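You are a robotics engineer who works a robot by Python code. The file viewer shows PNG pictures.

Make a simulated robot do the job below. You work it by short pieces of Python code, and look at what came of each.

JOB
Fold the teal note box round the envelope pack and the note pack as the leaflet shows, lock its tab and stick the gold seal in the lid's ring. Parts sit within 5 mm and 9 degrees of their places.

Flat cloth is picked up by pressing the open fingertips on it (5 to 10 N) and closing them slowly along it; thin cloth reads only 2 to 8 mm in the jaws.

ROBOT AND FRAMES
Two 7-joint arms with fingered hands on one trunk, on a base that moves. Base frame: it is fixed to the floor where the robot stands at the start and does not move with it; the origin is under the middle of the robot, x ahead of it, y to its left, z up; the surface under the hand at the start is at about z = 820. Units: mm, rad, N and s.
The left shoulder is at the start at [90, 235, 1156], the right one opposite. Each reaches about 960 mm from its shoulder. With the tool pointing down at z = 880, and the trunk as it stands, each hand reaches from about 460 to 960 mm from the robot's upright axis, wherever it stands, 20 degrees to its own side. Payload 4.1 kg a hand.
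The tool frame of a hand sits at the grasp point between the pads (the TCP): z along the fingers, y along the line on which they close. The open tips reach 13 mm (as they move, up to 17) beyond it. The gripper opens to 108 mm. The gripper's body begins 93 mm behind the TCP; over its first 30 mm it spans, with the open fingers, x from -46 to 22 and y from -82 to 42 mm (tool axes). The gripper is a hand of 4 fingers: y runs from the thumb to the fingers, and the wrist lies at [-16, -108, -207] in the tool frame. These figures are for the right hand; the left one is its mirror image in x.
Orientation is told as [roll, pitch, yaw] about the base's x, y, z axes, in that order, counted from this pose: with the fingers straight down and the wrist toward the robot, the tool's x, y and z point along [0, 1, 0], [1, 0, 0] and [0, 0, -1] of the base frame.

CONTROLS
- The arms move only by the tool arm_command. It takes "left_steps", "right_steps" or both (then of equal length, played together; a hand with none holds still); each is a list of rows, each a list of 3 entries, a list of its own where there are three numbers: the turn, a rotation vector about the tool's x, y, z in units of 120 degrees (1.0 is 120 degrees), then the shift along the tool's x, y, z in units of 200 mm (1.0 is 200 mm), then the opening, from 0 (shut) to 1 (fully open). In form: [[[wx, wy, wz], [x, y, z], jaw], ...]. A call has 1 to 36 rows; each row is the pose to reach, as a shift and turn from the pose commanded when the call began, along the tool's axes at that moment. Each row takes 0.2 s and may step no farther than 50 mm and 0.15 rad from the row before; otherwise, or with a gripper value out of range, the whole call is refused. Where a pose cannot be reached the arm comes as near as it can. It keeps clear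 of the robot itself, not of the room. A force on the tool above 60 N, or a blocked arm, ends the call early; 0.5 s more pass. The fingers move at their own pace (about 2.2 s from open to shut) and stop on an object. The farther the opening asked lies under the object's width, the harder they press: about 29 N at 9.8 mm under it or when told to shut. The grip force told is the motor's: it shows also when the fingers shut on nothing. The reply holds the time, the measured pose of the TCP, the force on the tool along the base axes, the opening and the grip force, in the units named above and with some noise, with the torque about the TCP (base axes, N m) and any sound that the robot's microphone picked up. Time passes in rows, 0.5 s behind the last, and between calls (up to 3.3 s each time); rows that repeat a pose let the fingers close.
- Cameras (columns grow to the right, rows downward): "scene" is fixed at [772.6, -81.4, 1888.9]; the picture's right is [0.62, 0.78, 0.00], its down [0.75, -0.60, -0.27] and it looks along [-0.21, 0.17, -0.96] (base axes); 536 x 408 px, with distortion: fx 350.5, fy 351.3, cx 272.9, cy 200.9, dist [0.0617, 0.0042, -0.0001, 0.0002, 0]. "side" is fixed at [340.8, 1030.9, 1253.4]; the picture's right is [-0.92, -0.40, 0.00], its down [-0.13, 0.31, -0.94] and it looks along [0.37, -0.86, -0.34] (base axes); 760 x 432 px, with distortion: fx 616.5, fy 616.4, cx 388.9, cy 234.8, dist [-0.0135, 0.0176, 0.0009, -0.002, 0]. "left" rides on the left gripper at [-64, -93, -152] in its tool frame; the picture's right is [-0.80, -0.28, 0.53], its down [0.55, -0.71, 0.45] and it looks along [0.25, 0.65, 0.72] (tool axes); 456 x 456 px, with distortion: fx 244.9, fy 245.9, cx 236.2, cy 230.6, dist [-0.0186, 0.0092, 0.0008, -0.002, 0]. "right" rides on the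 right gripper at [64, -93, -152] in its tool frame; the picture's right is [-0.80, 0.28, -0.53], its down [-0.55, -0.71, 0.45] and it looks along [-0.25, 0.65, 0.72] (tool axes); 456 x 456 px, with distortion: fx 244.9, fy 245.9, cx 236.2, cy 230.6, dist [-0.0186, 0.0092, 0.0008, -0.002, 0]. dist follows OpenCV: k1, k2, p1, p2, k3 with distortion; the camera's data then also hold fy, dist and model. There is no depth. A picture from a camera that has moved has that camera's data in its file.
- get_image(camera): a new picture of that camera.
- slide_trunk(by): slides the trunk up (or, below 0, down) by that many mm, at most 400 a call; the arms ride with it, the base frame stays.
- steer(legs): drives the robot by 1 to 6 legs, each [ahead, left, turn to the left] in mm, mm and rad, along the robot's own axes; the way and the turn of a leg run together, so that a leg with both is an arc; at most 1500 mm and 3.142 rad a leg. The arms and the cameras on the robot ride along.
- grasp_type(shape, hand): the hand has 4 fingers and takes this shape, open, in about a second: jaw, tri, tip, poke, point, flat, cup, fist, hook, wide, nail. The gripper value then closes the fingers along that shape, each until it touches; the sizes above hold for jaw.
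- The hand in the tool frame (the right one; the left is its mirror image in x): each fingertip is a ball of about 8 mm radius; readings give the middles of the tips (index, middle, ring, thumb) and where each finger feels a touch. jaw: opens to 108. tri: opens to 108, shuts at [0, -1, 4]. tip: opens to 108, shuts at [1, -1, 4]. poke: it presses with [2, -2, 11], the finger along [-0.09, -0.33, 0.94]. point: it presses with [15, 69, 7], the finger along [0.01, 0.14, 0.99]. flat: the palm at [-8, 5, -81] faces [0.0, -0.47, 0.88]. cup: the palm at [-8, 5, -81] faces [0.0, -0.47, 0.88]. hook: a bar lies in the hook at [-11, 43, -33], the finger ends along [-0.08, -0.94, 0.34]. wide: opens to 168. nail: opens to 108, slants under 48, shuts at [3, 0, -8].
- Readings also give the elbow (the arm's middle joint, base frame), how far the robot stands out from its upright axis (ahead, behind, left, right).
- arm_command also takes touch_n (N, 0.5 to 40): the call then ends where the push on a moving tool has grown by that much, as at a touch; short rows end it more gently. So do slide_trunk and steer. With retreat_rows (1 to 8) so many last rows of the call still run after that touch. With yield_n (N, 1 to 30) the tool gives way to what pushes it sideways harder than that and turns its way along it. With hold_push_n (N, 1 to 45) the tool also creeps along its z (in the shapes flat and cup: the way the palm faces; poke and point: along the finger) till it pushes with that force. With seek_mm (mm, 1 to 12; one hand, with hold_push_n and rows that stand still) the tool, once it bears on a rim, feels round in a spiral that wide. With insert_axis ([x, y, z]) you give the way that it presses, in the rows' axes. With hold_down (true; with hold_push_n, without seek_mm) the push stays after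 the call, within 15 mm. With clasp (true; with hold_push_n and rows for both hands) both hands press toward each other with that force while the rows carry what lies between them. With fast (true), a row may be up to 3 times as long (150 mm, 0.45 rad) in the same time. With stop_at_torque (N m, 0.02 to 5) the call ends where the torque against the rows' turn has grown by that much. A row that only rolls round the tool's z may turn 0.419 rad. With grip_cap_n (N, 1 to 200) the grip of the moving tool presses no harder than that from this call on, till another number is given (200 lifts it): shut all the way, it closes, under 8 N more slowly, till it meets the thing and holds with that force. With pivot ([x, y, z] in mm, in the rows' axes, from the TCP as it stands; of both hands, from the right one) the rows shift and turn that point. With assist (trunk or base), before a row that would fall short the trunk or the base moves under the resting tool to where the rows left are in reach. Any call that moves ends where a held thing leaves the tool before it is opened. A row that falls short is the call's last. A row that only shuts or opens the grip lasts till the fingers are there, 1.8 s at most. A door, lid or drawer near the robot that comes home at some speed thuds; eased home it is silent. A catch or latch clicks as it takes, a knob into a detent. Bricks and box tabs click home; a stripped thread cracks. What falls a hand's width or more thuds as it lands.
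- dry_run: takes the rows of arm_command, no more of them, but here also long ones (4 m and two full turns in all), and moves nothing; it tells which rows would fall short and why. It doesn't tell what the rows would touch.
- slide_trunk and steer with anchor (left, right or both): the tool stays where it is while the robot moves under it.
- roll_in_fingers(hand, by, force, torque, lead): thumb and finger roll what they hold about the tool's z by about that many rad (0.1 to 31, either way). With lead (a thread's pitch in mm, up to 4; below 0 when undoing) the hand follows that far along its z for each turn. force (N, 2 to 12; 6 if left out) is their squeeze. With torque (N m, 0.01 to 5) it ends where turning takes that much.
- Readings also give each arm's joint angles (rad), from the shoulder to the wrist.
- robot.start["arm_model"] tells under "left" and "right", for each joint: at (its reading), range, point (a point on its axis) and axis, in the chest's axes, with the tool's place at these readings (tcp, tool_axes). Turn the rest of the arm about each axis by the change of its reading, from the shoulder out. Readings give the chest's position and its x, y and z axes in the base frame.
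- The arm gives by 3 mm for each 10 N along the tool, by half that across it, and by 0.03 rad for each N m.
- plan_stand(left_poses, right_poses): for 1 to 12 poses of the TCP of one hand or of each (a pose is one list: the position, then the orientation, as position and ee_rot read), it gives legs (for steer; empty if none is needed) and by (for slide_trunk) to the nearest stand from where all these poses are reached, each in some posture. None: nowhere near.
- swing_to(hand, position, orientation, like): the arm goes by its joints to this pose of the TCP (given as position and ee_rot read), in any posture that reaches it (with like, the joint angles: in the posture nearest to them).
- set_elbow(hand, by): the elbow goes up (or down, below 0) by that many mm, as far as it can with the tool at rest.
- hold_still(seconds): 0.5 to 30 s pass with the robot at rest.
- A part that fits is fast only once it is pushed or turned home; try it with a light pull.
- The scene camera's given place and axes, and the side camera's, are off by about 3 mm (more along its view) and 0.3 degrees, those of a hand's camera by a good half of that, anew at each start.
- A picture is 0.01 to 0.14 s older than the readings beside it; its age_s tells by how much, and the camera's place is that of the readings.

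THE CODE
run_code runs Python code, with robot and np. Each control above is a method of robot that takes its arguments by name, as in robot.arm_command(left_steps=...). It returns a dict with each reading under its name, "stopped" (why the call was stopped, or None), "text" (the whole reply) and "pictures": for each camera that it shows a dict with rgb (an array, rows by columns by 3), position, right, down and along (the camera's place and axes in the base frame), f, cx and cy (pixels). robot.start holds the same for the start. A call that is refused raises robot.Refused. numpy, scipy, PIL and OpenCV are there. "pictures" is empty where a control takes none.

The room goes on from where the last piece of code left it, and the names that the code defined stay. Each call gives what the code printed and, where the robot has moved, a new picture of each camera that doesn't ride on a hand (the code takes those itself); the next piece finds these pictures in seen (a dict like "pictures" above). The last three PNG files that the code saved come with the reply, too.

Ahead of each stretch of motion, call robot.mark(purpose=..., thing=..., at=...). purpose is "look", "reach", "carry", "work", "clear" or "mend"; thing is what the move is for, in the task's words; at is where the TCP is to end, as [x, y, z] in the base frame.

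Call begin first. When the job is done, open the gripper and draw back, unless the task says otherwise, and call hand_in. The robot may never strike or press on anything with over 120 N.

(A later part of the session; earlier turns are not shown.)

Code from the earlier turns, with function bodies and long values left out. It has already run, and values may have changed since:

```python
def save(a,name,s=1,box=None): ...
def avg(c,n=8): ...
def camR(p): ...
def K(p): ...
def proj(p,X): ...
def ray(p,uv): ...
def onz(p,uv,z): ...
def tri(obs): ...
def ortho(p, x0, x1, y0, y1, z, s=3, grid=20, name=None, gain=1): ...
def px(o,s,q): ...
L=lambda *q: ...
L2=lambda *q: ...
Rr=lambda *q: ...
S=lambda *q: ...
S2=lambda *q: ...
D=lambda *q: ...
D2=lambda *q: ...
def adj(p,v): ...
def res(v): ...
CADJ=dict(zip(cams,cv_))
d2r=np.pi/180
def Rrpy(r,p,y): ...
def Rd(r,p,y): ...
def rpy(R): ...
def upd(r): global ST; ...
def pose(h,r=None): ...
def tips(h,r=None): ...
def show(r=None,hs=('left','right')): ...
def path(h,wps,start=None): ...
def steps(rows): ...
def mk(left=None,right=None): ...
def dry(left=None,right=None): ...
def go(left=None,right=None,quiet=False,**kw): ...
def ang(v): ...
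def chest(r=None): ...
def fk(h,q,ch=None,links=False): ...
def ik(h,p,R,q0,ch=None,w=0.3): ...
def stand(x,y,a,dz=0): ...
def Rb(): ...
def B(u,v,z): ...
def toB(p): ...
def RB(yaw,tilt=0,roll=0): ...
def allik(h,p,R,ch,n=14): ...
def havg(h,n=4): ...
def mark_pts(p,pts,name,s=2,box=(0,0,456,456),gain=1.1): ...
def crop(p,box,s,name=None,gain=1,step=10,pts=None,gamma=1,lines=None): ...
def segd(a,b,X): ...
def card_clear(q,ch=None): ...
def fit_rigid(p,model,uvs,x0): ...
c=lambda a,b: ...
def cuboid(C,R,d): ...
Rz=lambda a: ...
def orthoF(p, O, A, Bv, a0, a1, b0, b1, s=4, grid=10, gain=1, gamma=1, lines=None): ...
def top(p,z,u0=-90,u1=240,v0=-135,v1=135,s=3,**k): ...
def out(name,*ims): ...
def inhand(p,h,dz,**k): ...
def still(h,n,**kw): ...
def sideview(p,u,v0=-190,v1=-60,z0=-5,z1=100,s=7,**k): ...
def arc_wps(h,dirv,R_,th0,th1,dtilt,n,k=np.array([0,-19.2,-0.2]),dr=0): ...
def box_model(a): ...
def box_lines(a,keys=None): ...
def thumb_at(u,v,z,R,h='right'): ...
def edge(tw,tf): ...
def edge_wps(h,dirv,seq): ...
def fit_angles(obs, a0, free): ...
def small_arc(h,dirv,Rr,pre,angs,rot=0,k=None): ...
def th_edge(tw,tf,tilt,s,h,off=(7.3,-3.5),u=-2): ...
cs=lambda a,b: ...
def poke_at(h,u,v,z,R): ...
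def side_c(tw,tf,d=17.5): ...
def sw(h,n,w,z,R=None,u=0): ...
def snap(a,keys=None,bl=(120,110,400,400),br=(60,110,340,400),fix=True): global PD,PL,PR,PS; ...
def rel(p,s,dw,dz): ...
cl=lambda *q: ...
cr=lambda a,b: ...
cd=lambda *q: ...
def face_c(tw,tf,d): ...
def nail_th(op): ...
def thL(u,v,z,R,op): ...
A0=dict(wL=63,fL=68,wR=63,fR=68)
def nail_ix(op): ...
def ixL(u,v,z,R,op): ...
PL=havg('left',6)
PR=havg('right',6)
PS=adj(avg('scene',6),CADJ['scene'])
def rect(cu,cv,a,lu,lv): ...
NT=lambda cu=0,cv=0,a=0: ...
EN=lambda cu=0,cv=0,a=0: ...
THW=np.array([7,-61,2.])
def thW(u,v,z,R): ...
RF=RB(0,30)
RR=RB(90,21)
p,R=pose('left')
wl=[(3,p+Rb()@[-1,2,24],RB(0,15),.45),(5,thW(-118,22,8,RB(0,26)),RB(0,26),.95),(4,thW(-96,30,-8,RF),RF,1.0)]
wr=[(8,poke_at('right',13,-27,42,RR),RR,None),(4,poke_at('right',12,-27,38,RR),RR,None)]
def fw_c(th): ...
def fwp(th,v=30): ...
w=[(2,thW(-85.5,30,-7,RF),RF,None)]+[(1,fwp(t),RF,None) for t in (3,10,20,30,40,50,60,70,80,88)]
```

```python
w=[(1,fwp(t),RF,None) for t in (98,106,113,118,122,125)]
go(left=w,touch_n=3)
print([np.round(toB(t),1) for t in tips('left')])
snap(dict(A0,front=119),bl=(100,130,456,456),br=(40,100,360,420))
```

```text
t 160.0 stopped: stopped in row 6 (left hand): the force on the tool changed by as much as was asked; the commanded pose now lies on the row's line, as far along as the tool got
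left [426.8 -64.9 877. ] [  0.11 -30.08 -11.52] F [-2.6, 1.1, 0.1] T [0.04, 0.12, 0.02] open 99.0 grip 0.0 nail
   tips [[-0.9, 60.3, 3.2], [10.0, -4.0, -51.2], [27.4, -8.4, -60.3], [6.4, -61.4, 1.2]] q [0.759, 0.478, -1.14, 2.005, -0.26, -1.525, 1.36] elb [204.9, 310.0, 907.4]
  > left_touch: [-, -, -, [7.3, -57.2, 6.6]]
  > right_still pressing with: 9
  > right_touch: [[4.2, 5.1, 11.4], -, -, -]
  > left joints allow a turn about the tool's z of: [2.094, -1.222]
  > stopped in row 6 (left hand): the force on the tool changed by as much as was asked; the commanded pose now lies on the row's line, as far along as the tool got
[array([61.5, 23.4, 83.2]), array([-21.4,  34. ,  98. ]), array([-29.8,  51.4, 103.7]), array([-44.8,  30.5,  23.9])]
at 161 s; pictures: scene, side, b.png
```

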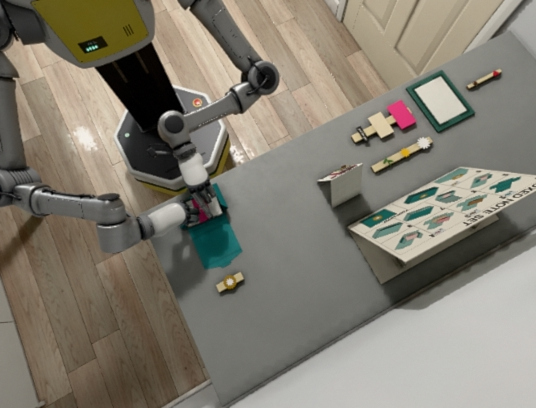

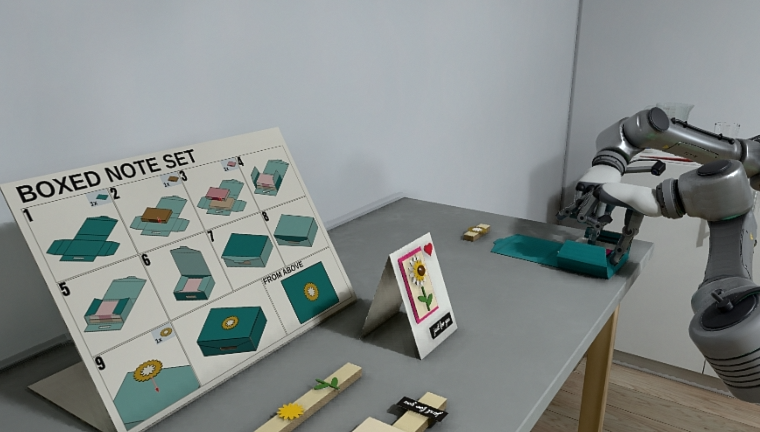

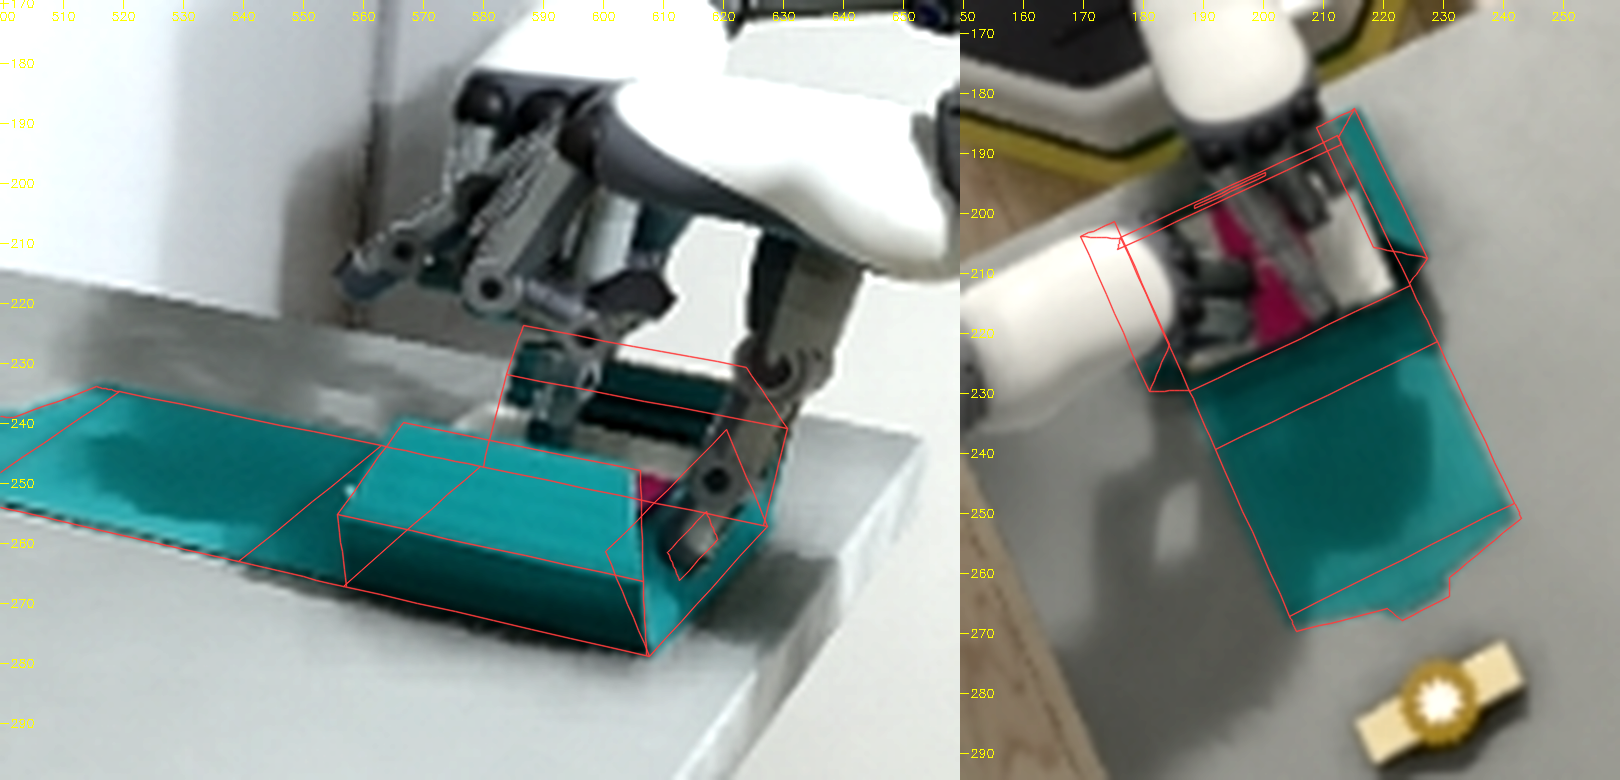

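```python
ln=box_lines(dict(A0,front=112),['front','slot','floor'])
out('a.png',crop(PL,(200,250,456,456),4,None,1.3,50,lines=ln),crop(PR,(100,160,260,320),5,None,1.6,50,lines=ln))
```

```text
at 161 s; pictures: a.png
```

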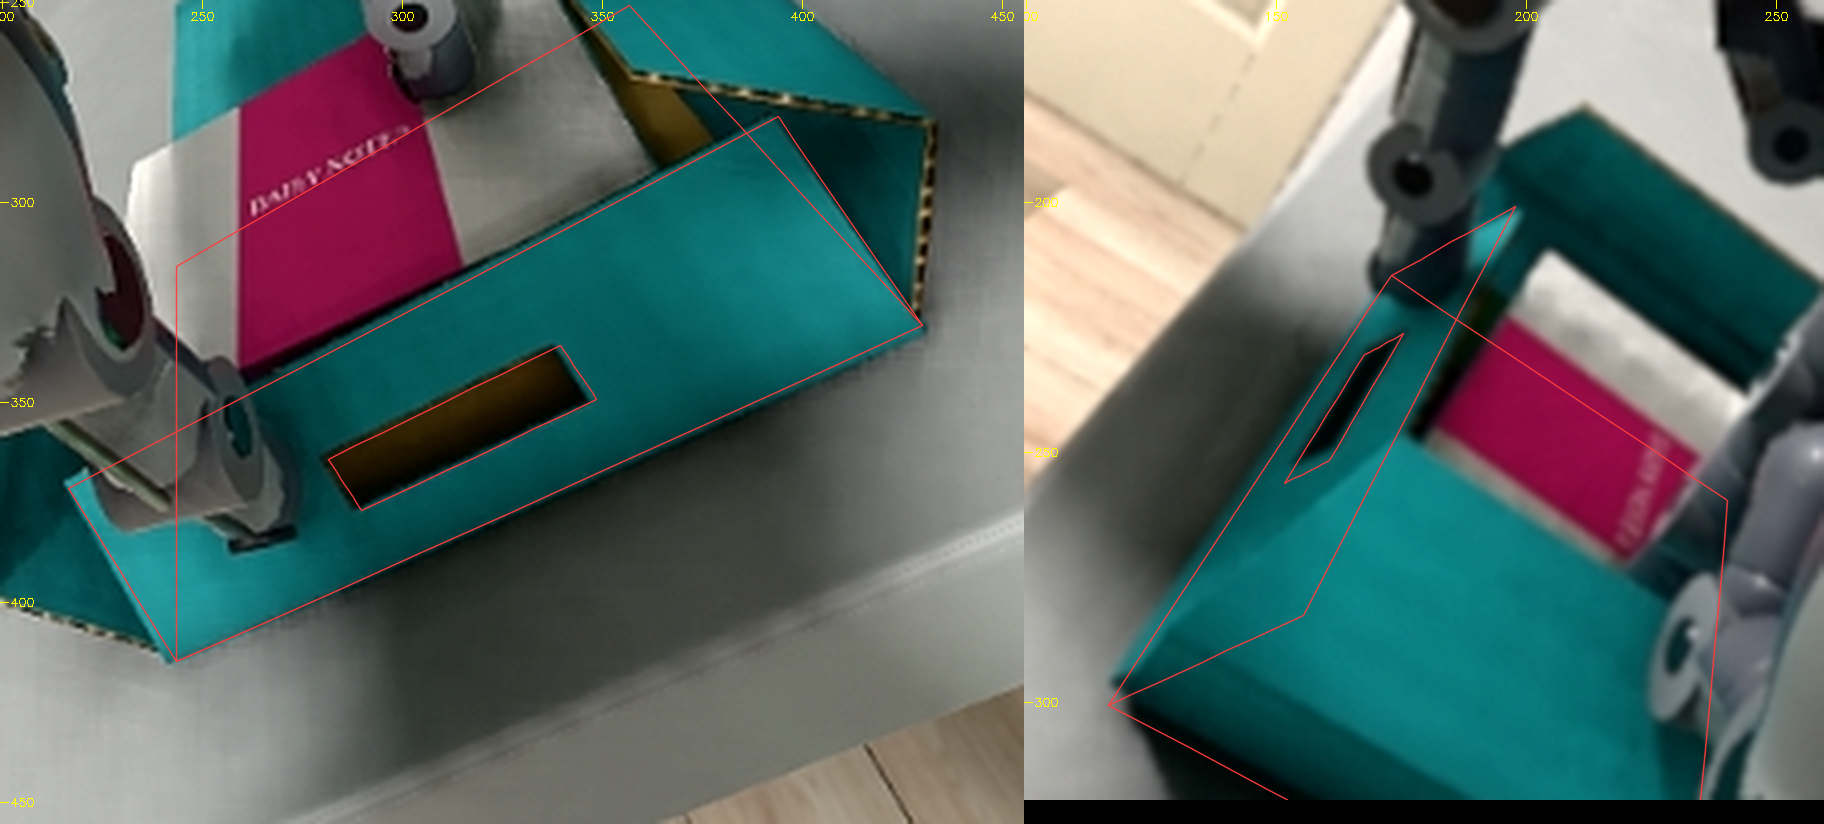

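```python
PD=adj(avg('side',24),CADJ['side'])
out('a.png',crop(PD,(160,205,335,315),10,None,1.5,0))
out('b.png',crop(PD,(185,295,280,365),10,None,1.8,0),crop(PD,(35,210,125,280),10,None,1.5,0))
```

```text
at 164 s; pictures: a.png, b.png
```

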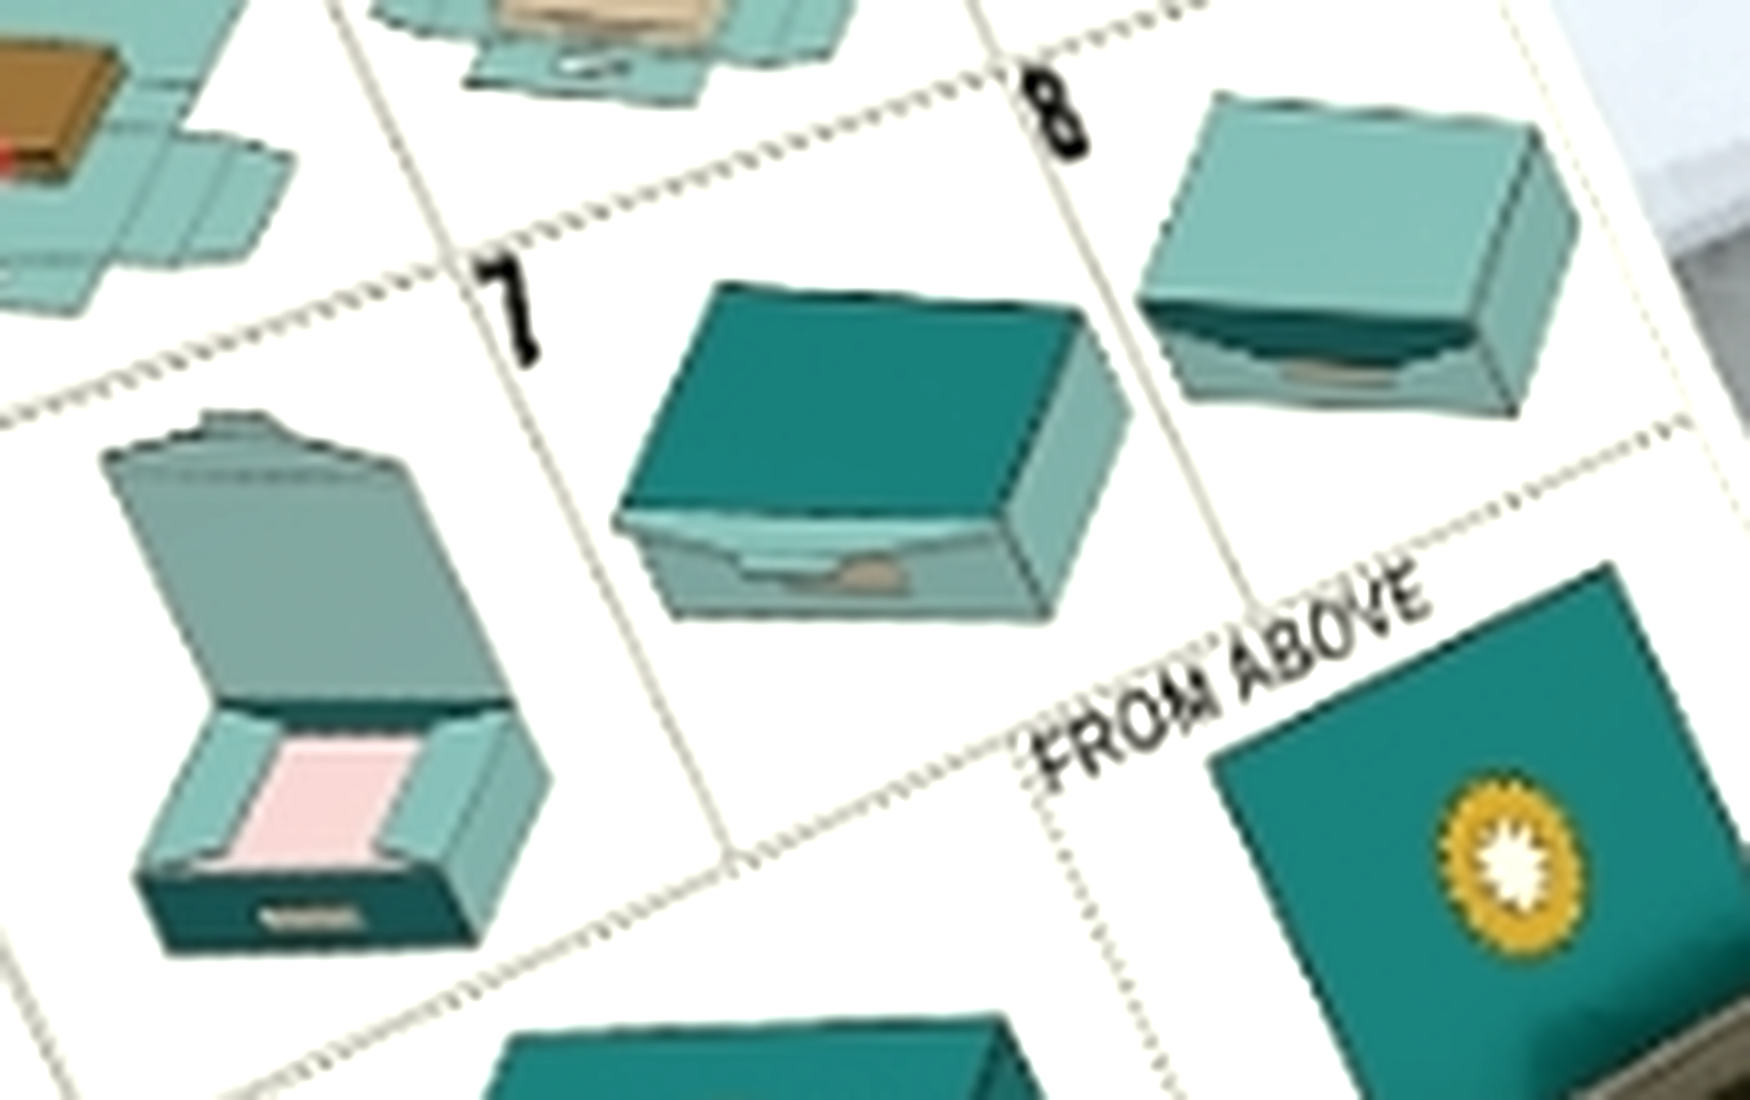

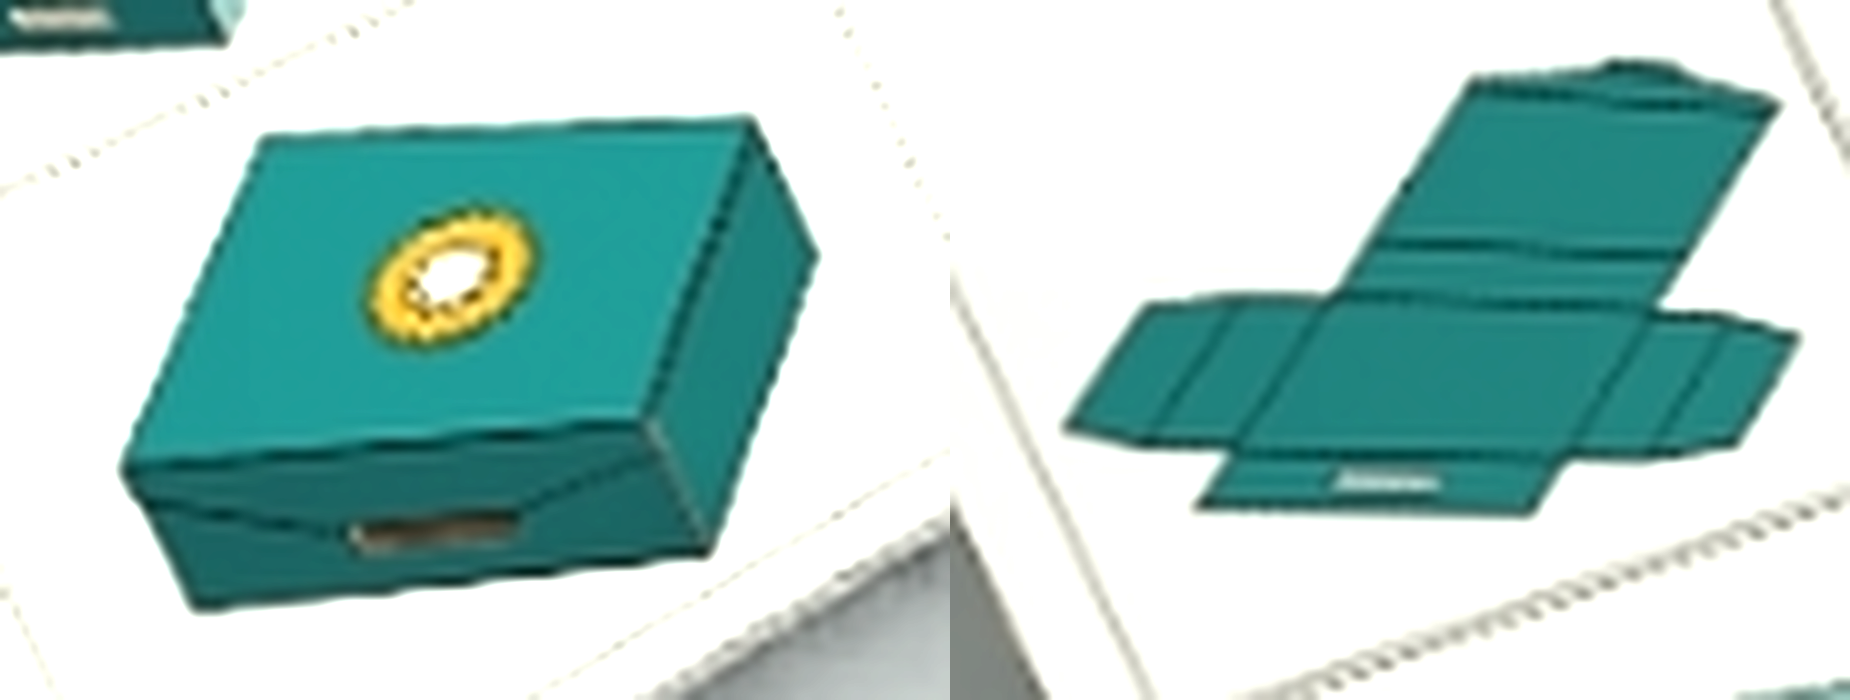

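```python
PL=havg('left',6)
out('a.png',crop(PL,(200,90,420,300),5,None,1.2,20))
print([np.round(toB(t),1) for t in tips('right')], np.round(toB(pose('right')[0]),1))
```

```text
[array([ 13.2, -24. ,  31.3]), array([ 24.9, -49.8,  79.6]), array([ 42.3, -55.5,  86. ]), array([  9.3, -47. ,  73.9])] [ 15.5 -27.9  33.5]
at 167 s; pictures: a.png
```

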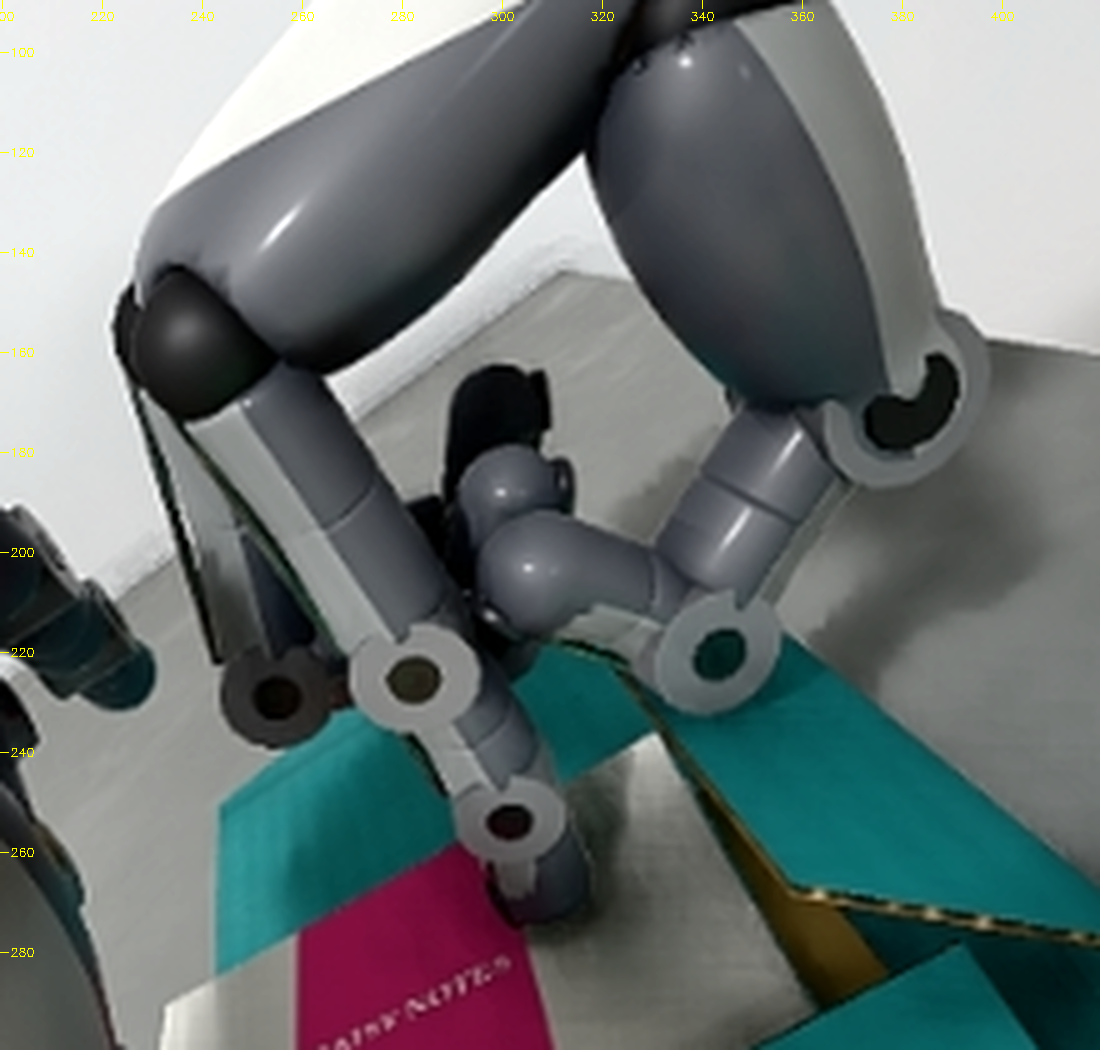

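```python
def onu(p,uv,u):
    d=ray(p,uv); n=Rb()[:,0]; return toB(p['position']+d*((B(u,0,0)-p['position'])@n)/(d@n))
o=(200,90)
for n,q,u in [('idx DIP',(510,821),4),('idx PIP',(413,677),3),('idx MCP',(190,335),4),('th IP',(720,653),0),('th IP bottom',(712,716),0),('th MCP',(905,410),0),('mid PIP',(277,697),18),('idx tip',(545,880),13),('th tip',(535,570),9.3)]:
    print(n,np.round(onu(PL,px(o,5,q),u),1))
```

```text
idx DIP [  4.  -25.7  51.4]
idx PIP [  3.  -26.6  77.8]
idx MCP [  4.  -29.1 129.8]
th IP [  0.  -60.1  58.6]
th IP bottom [ -0.  -55.2  51.4]
th MCP [ -0.  -91.9  72.9]
mid PIP [18.  -7.6 80.7]
idx tip [ 13.  -23.8  34.4]
th tip [  9.3 -47.2  78.3]
at 167 s; pictures: none, as the robot has not moved
```

```python
R8=RB(90,8); RL=RB(0,12)
wl=[(4,thW(-72,30,28,RF),RF,1.0),(8,ixL(-45,35,64,RL,.4),RL,.4)]
pr=pose('right')[0]
wr=[(3,pr+[0,0,0.5],RR,None),(3,poke_at('right',20,-19,48,RB(90,18)),RB(90,18),None),(5,poke_at('right',56,11,42,R8),R8,None),(4,poke_at('right',58,13.5,16,R8),R8,None)]
dry(wl,wr)
robot.mark(purpose='mend',thing='note pack, pushed off centre',at=wr[-1][1].tolist())
go(left=wl,right=wr)
print([np.round(toB(t),1) for t in tips('left')]);print([np.round(toB(t),1) for t in tips('right')])
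A1=dict(A0,front=67)
snap(A1,bl=(100,80,420,400),br=(40,100,360,420))
out('c.png',top(PS,26.3,-60,70,-70,70,4,gain=1.1,lines=[NT(9,1,-3)]),top(PR,26.3,-60,70,-70,70,4,gain=1.0,lines=[NT(9,1,-3)]),top(PL,26.3,-60,70,-70,70,4,gain=1.3,lines=[NT(9,1,-3)]))
```

```text
{'left_steps': (15, array([9.14, 0.06])), 'right_steps': (15, array([12.5 ,  0.05]))}
every row is in reach
left fingertips at the last pose, as now bent (base frame): [[410.0, -51.0, 881.0], [338.0, -26.0, 919.0], [336.0, -7.0, 927.0], [296.0, -19.0, 856.0]]
right fingertips at the last pose, as now bent (base frame): [[475.0, -82.0, 833.0], [483.0, -99.0, 886.0], [500.0, -106.0, 894.0], [469.0, -94.0, 879.0]]
t 172.7 stopped: None
left [350.1 -36.7 869.7] [ -0.06 -12.15 -11.75] F [0.7, 0.4, -0.6] T [0.0, -0.01, 0.03] open 43.8 grip 0.1 nail
   tips [[-0.5, 29.2, -8.0], [10.0, -4.0, -51.2], [27.4, -8.4, -60.3], [1.2, -29.7, -9.1]] q [0.712, 0.456, -1.037, 2.234, 0.035, -1.817, 1.255] elb [196.7, 309.1, 893.0]
right [476.7 -85.4 835.2] [ 0.17 -7.91 78.67] F [0.5, 0.8, 0.3] T [0.01, -0.02, 0.02] open 0.1 grip 0.0 poke
   tips [[2.3, 0.6, 2.8], [-9.8, -3.7, -50.8], [-27.3, -6.7, -58.7], [5.8, -3.1, -44.6]] q [1.026, 0.485, -0.798, 1.41, 1.536, -1.166, -0.686] elb [159.4, -378.2, 998.5]
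  > left joints allow a turn about the tool's z of: [4.887, -0.175]
  > right joints allow a turn about the tool's z of: [1.396, -1.047]
[array([-46.2,  35.8,  62.4]), array([-87.7,  46.5,  97.6]), array([-93.9,  63.9, 105.6]), array([-104. ,   37.7,   51. ])]
[array([58.4, 15.1, 11.2]), array([70.7,  3.5, 63.7]), array([88.3, -0.4, 71. ]), array([55.1,  4.9, 57.7])]
at 173 s; pictures: scene, side, a.png, b.png, c.png
```

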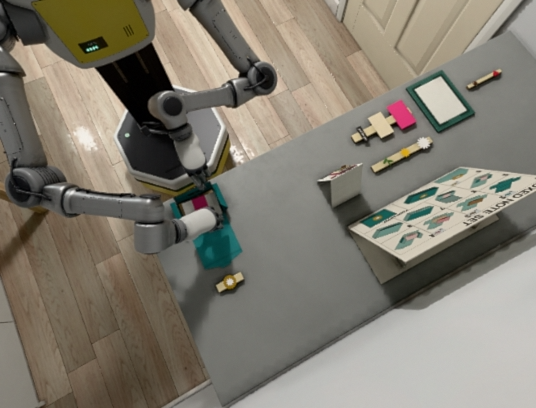

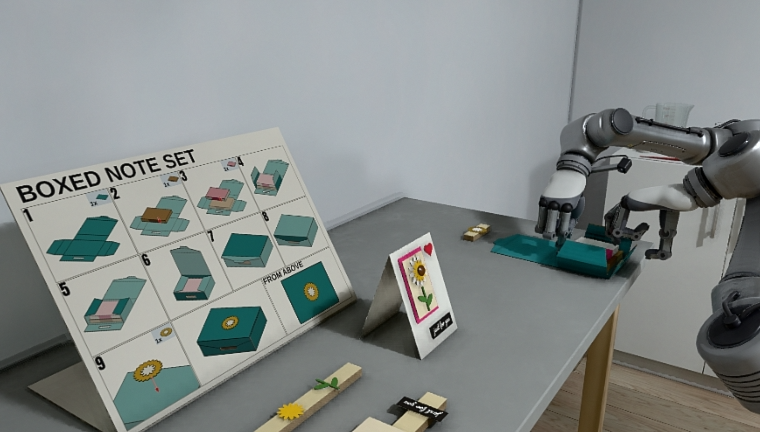

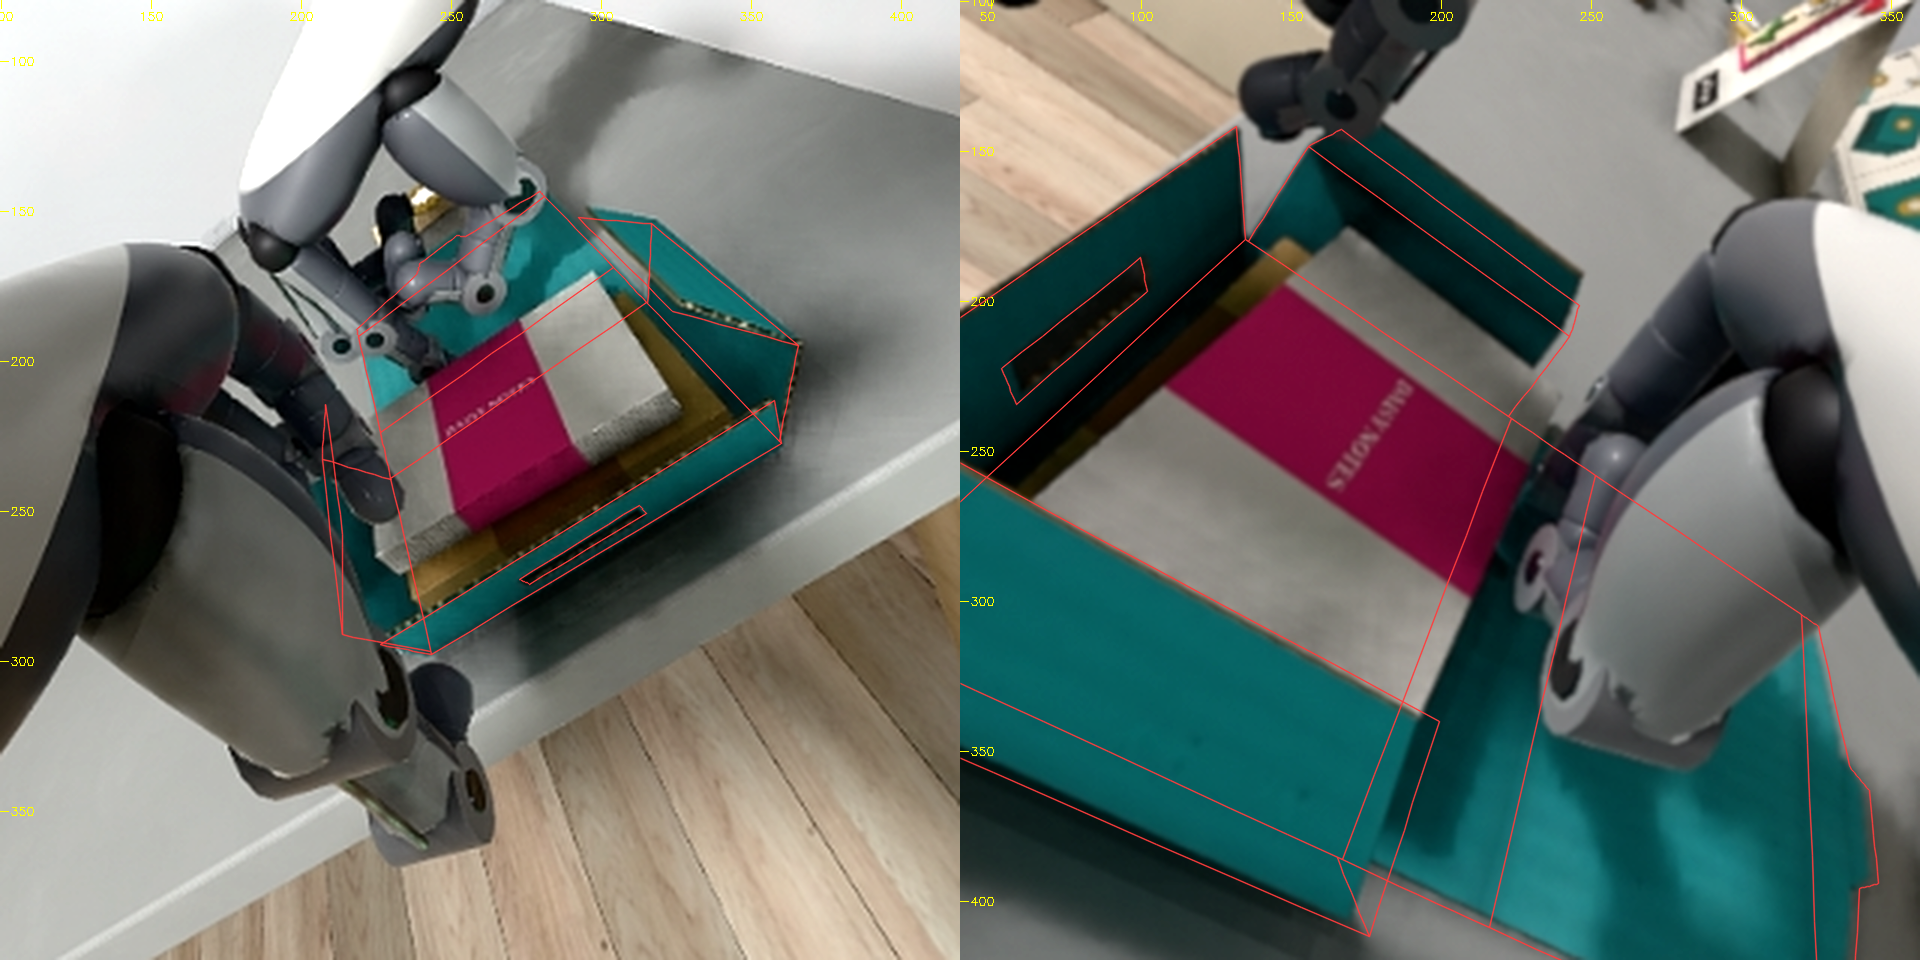

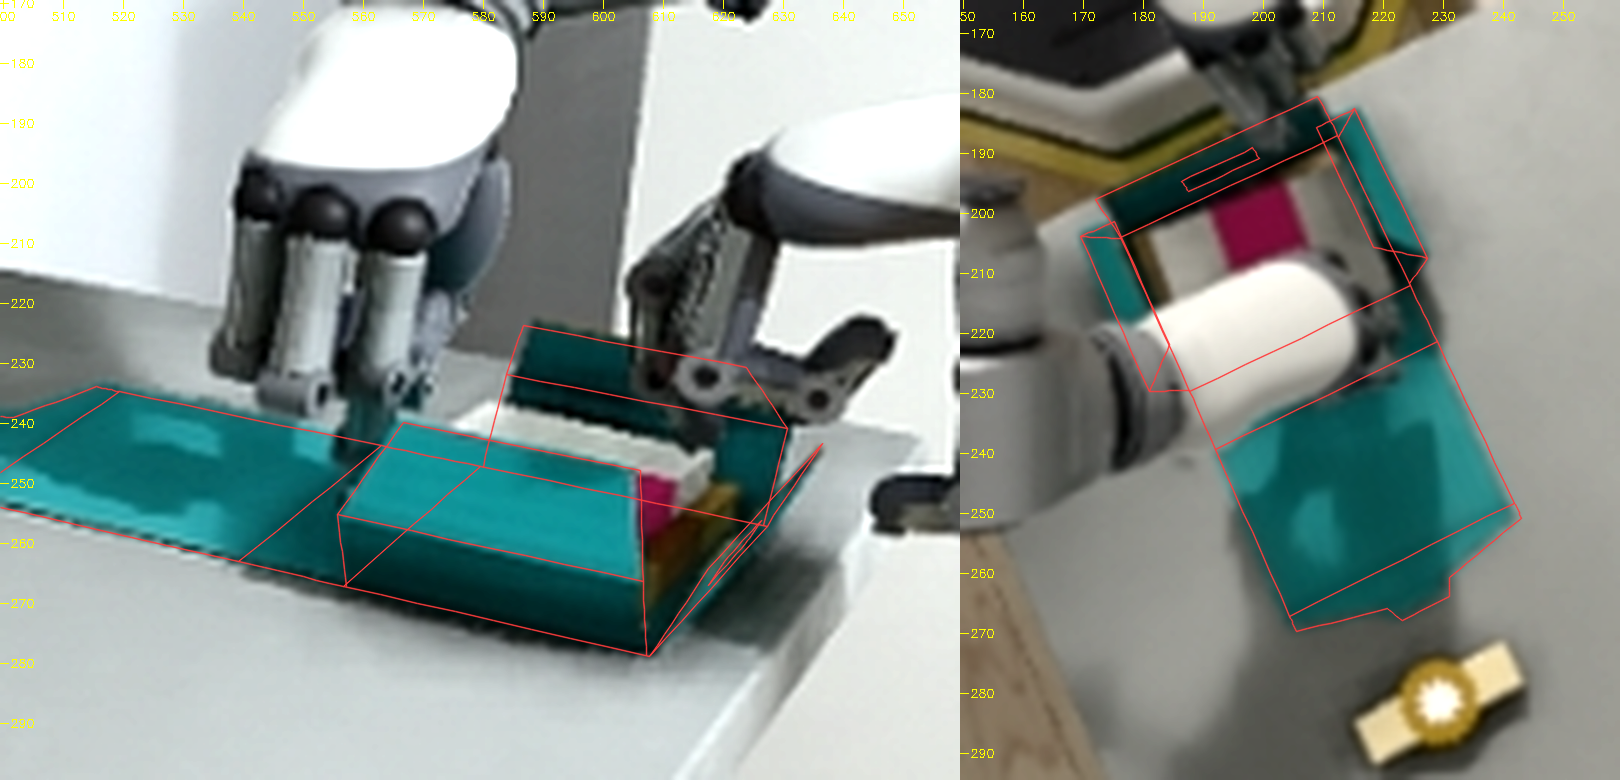

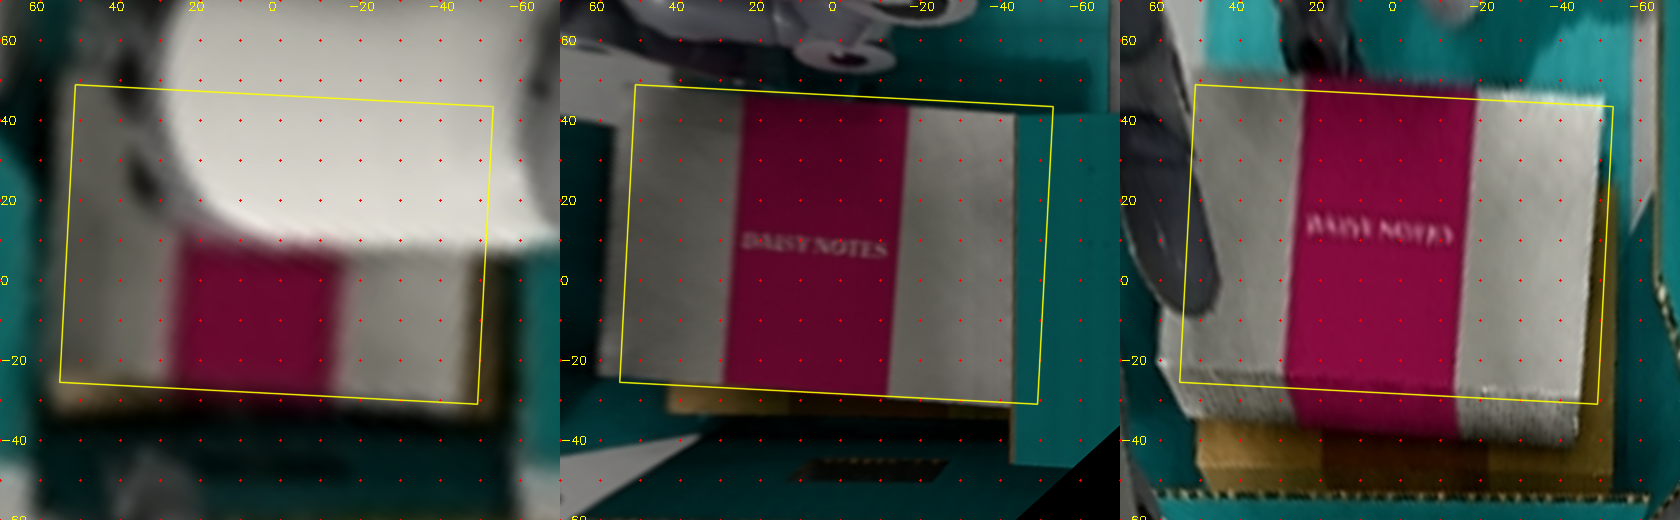

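```python
FLr=[np.array(q) for q in [(46,62),(46,-62),(-46,-62),(-46,62),(46,62)]]
out('a.png',top(PL,13.3,-60,70,-70,70,6,gain=1.8,lines=[EN(2.5,0,0)]),top(PR,13.3,-60,70,-70,70,6,gain=2.5,lines=[EN(2.5,0,0)]))
out('b.png',top(PL,26.3,-60,70,-70,70,6,gain=1.3,lines=[NT(10,5.5,-4.3)]),top(PR,26.3,-60,70,-70,70,6,gain=1.8,lines=[NT(10,5.5,-4.3)]))
```

```text
at 173 s; pictures: a.png, b.png
```

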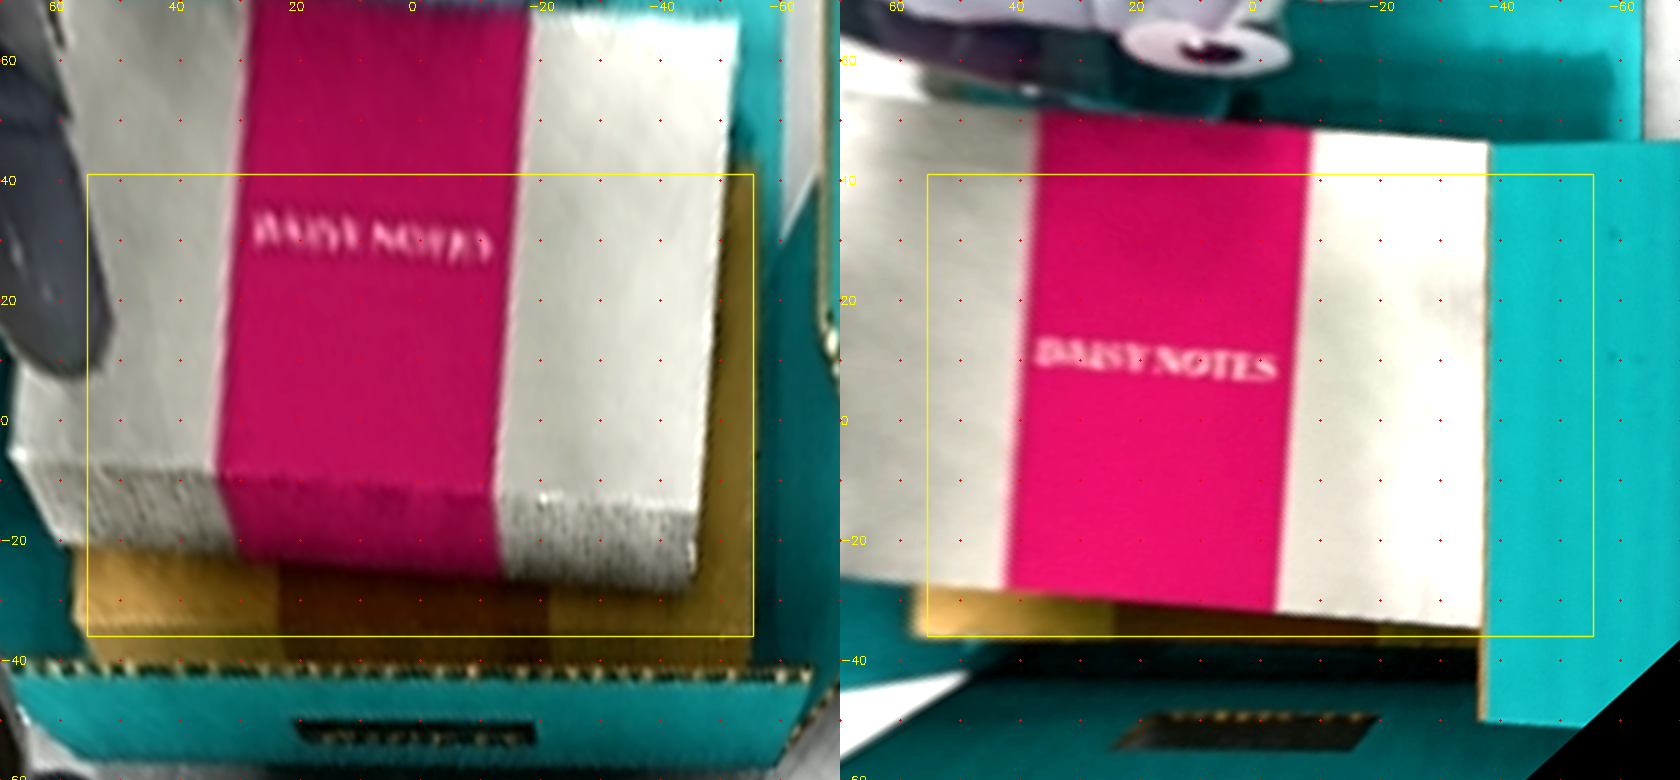

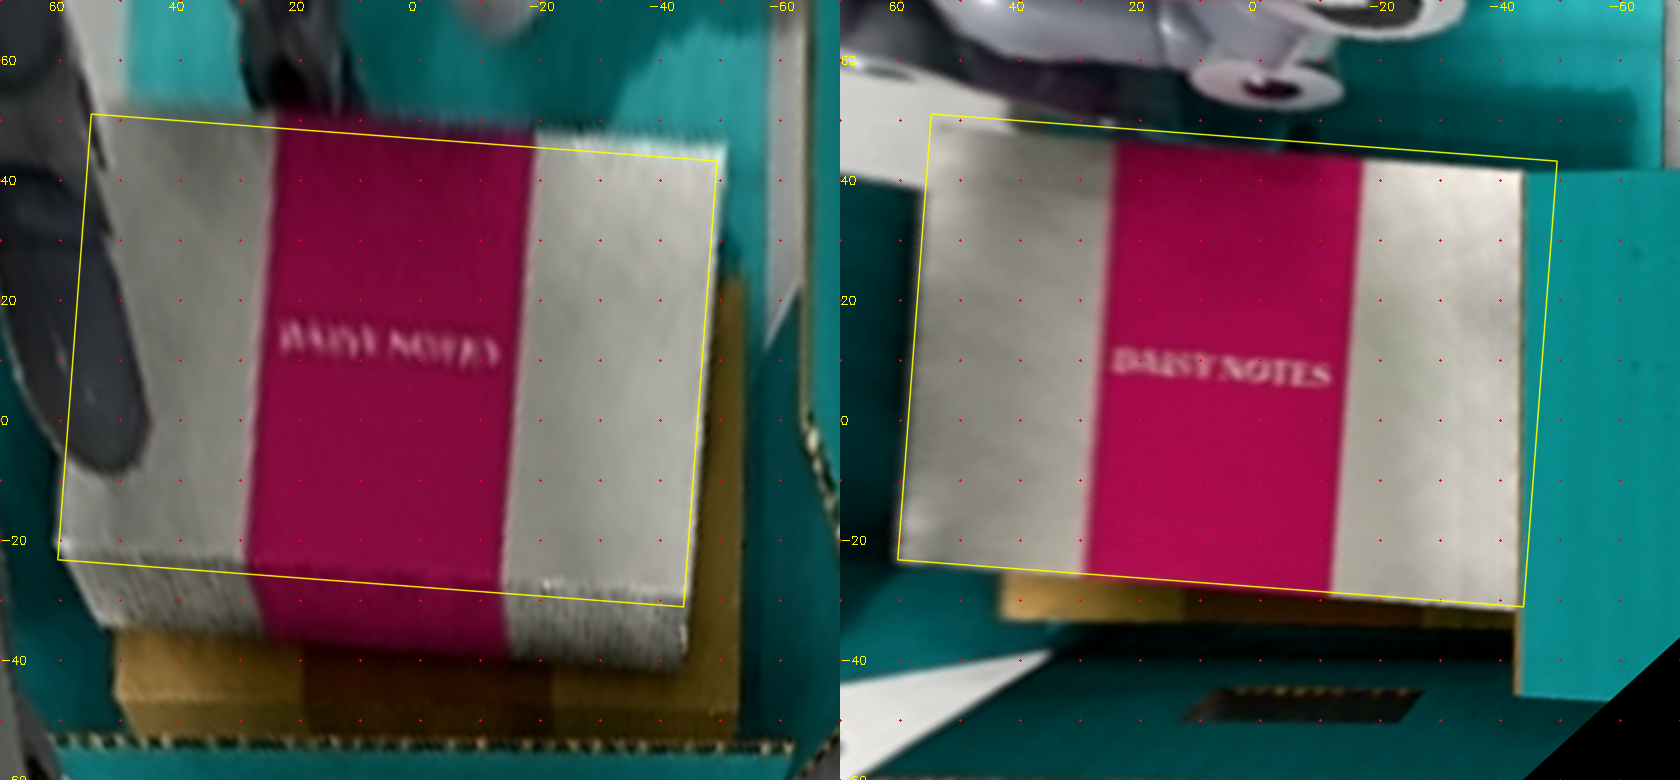

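```python
wr=[(4,poke_at('right',59.5,40,18.5,R8),R8,None),(2,poke_at('right',55,41,18.5,R8),R8,None),(5,poke_at('right',44.5,37,18.5,R8),R8,None)]
robot.mark(purpose='mend',thing='push the note pack back to the middle',at=wr[-1][1].tolist())
go(right=wr)
print([np.round(toB(t),1) for t in tips('right')])
PL=havg('left',6);PR=havg('right',6)
out('a.png',top(PL,13.3,-60,70,-70,70,6,gain=1.8,lines=[EN()]),top(PR,13.3,-60,70,-70,70,6,gain=2.5,lines=[EN()]))
out('b.png',top(PL,26.3,-60,70,-70,70,6,gain=1.3,lines=[NT()]),top(PR,26.3,-60,70,-70,70,6,gain=1.8,lines=[NT()]))
ln=box_lines(A1); out('c.png',crop(PL,(150,100,400,350),4,None,1.3,50,lines=ln),crop(PR,(20,110,270,360),4,None,1.6,50,lines=ln))
```

```text
t 175.4 stopped: None
right [467.5 -61.9 843.9] [ 0.06 -7.96 78.21] F [0.4, -0.3, -0.4] T [-0.02, -0.02, -0.05] open 0.1 grip 0.1 poke
   tips [[2.8, -0.4, 3.3], [-9.8, -3.7, -50.8], [-27.3, -6.7, -58.7], [5.8, -3.1, -44.6]] q [1.026, 0.469, -0.812, 1.468, 1.492, -1.15, -0.6] elb [158.7, -377.0, 994.9]
  > right_touch: [[7.0, 0.8, 6.7], -, -, -]
  > right joints allow a turn about the tool's z of: [1.222, -1.047]
[array([44.2, 35.4, 19.3]), array([56.8, 24.6, 72.4]), array([74.3, 20.4, 79.8]), array([41.2, 26.1, 66.3])]
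at 175 s; pictures: scene, side, a.png, b.png, c.png
```

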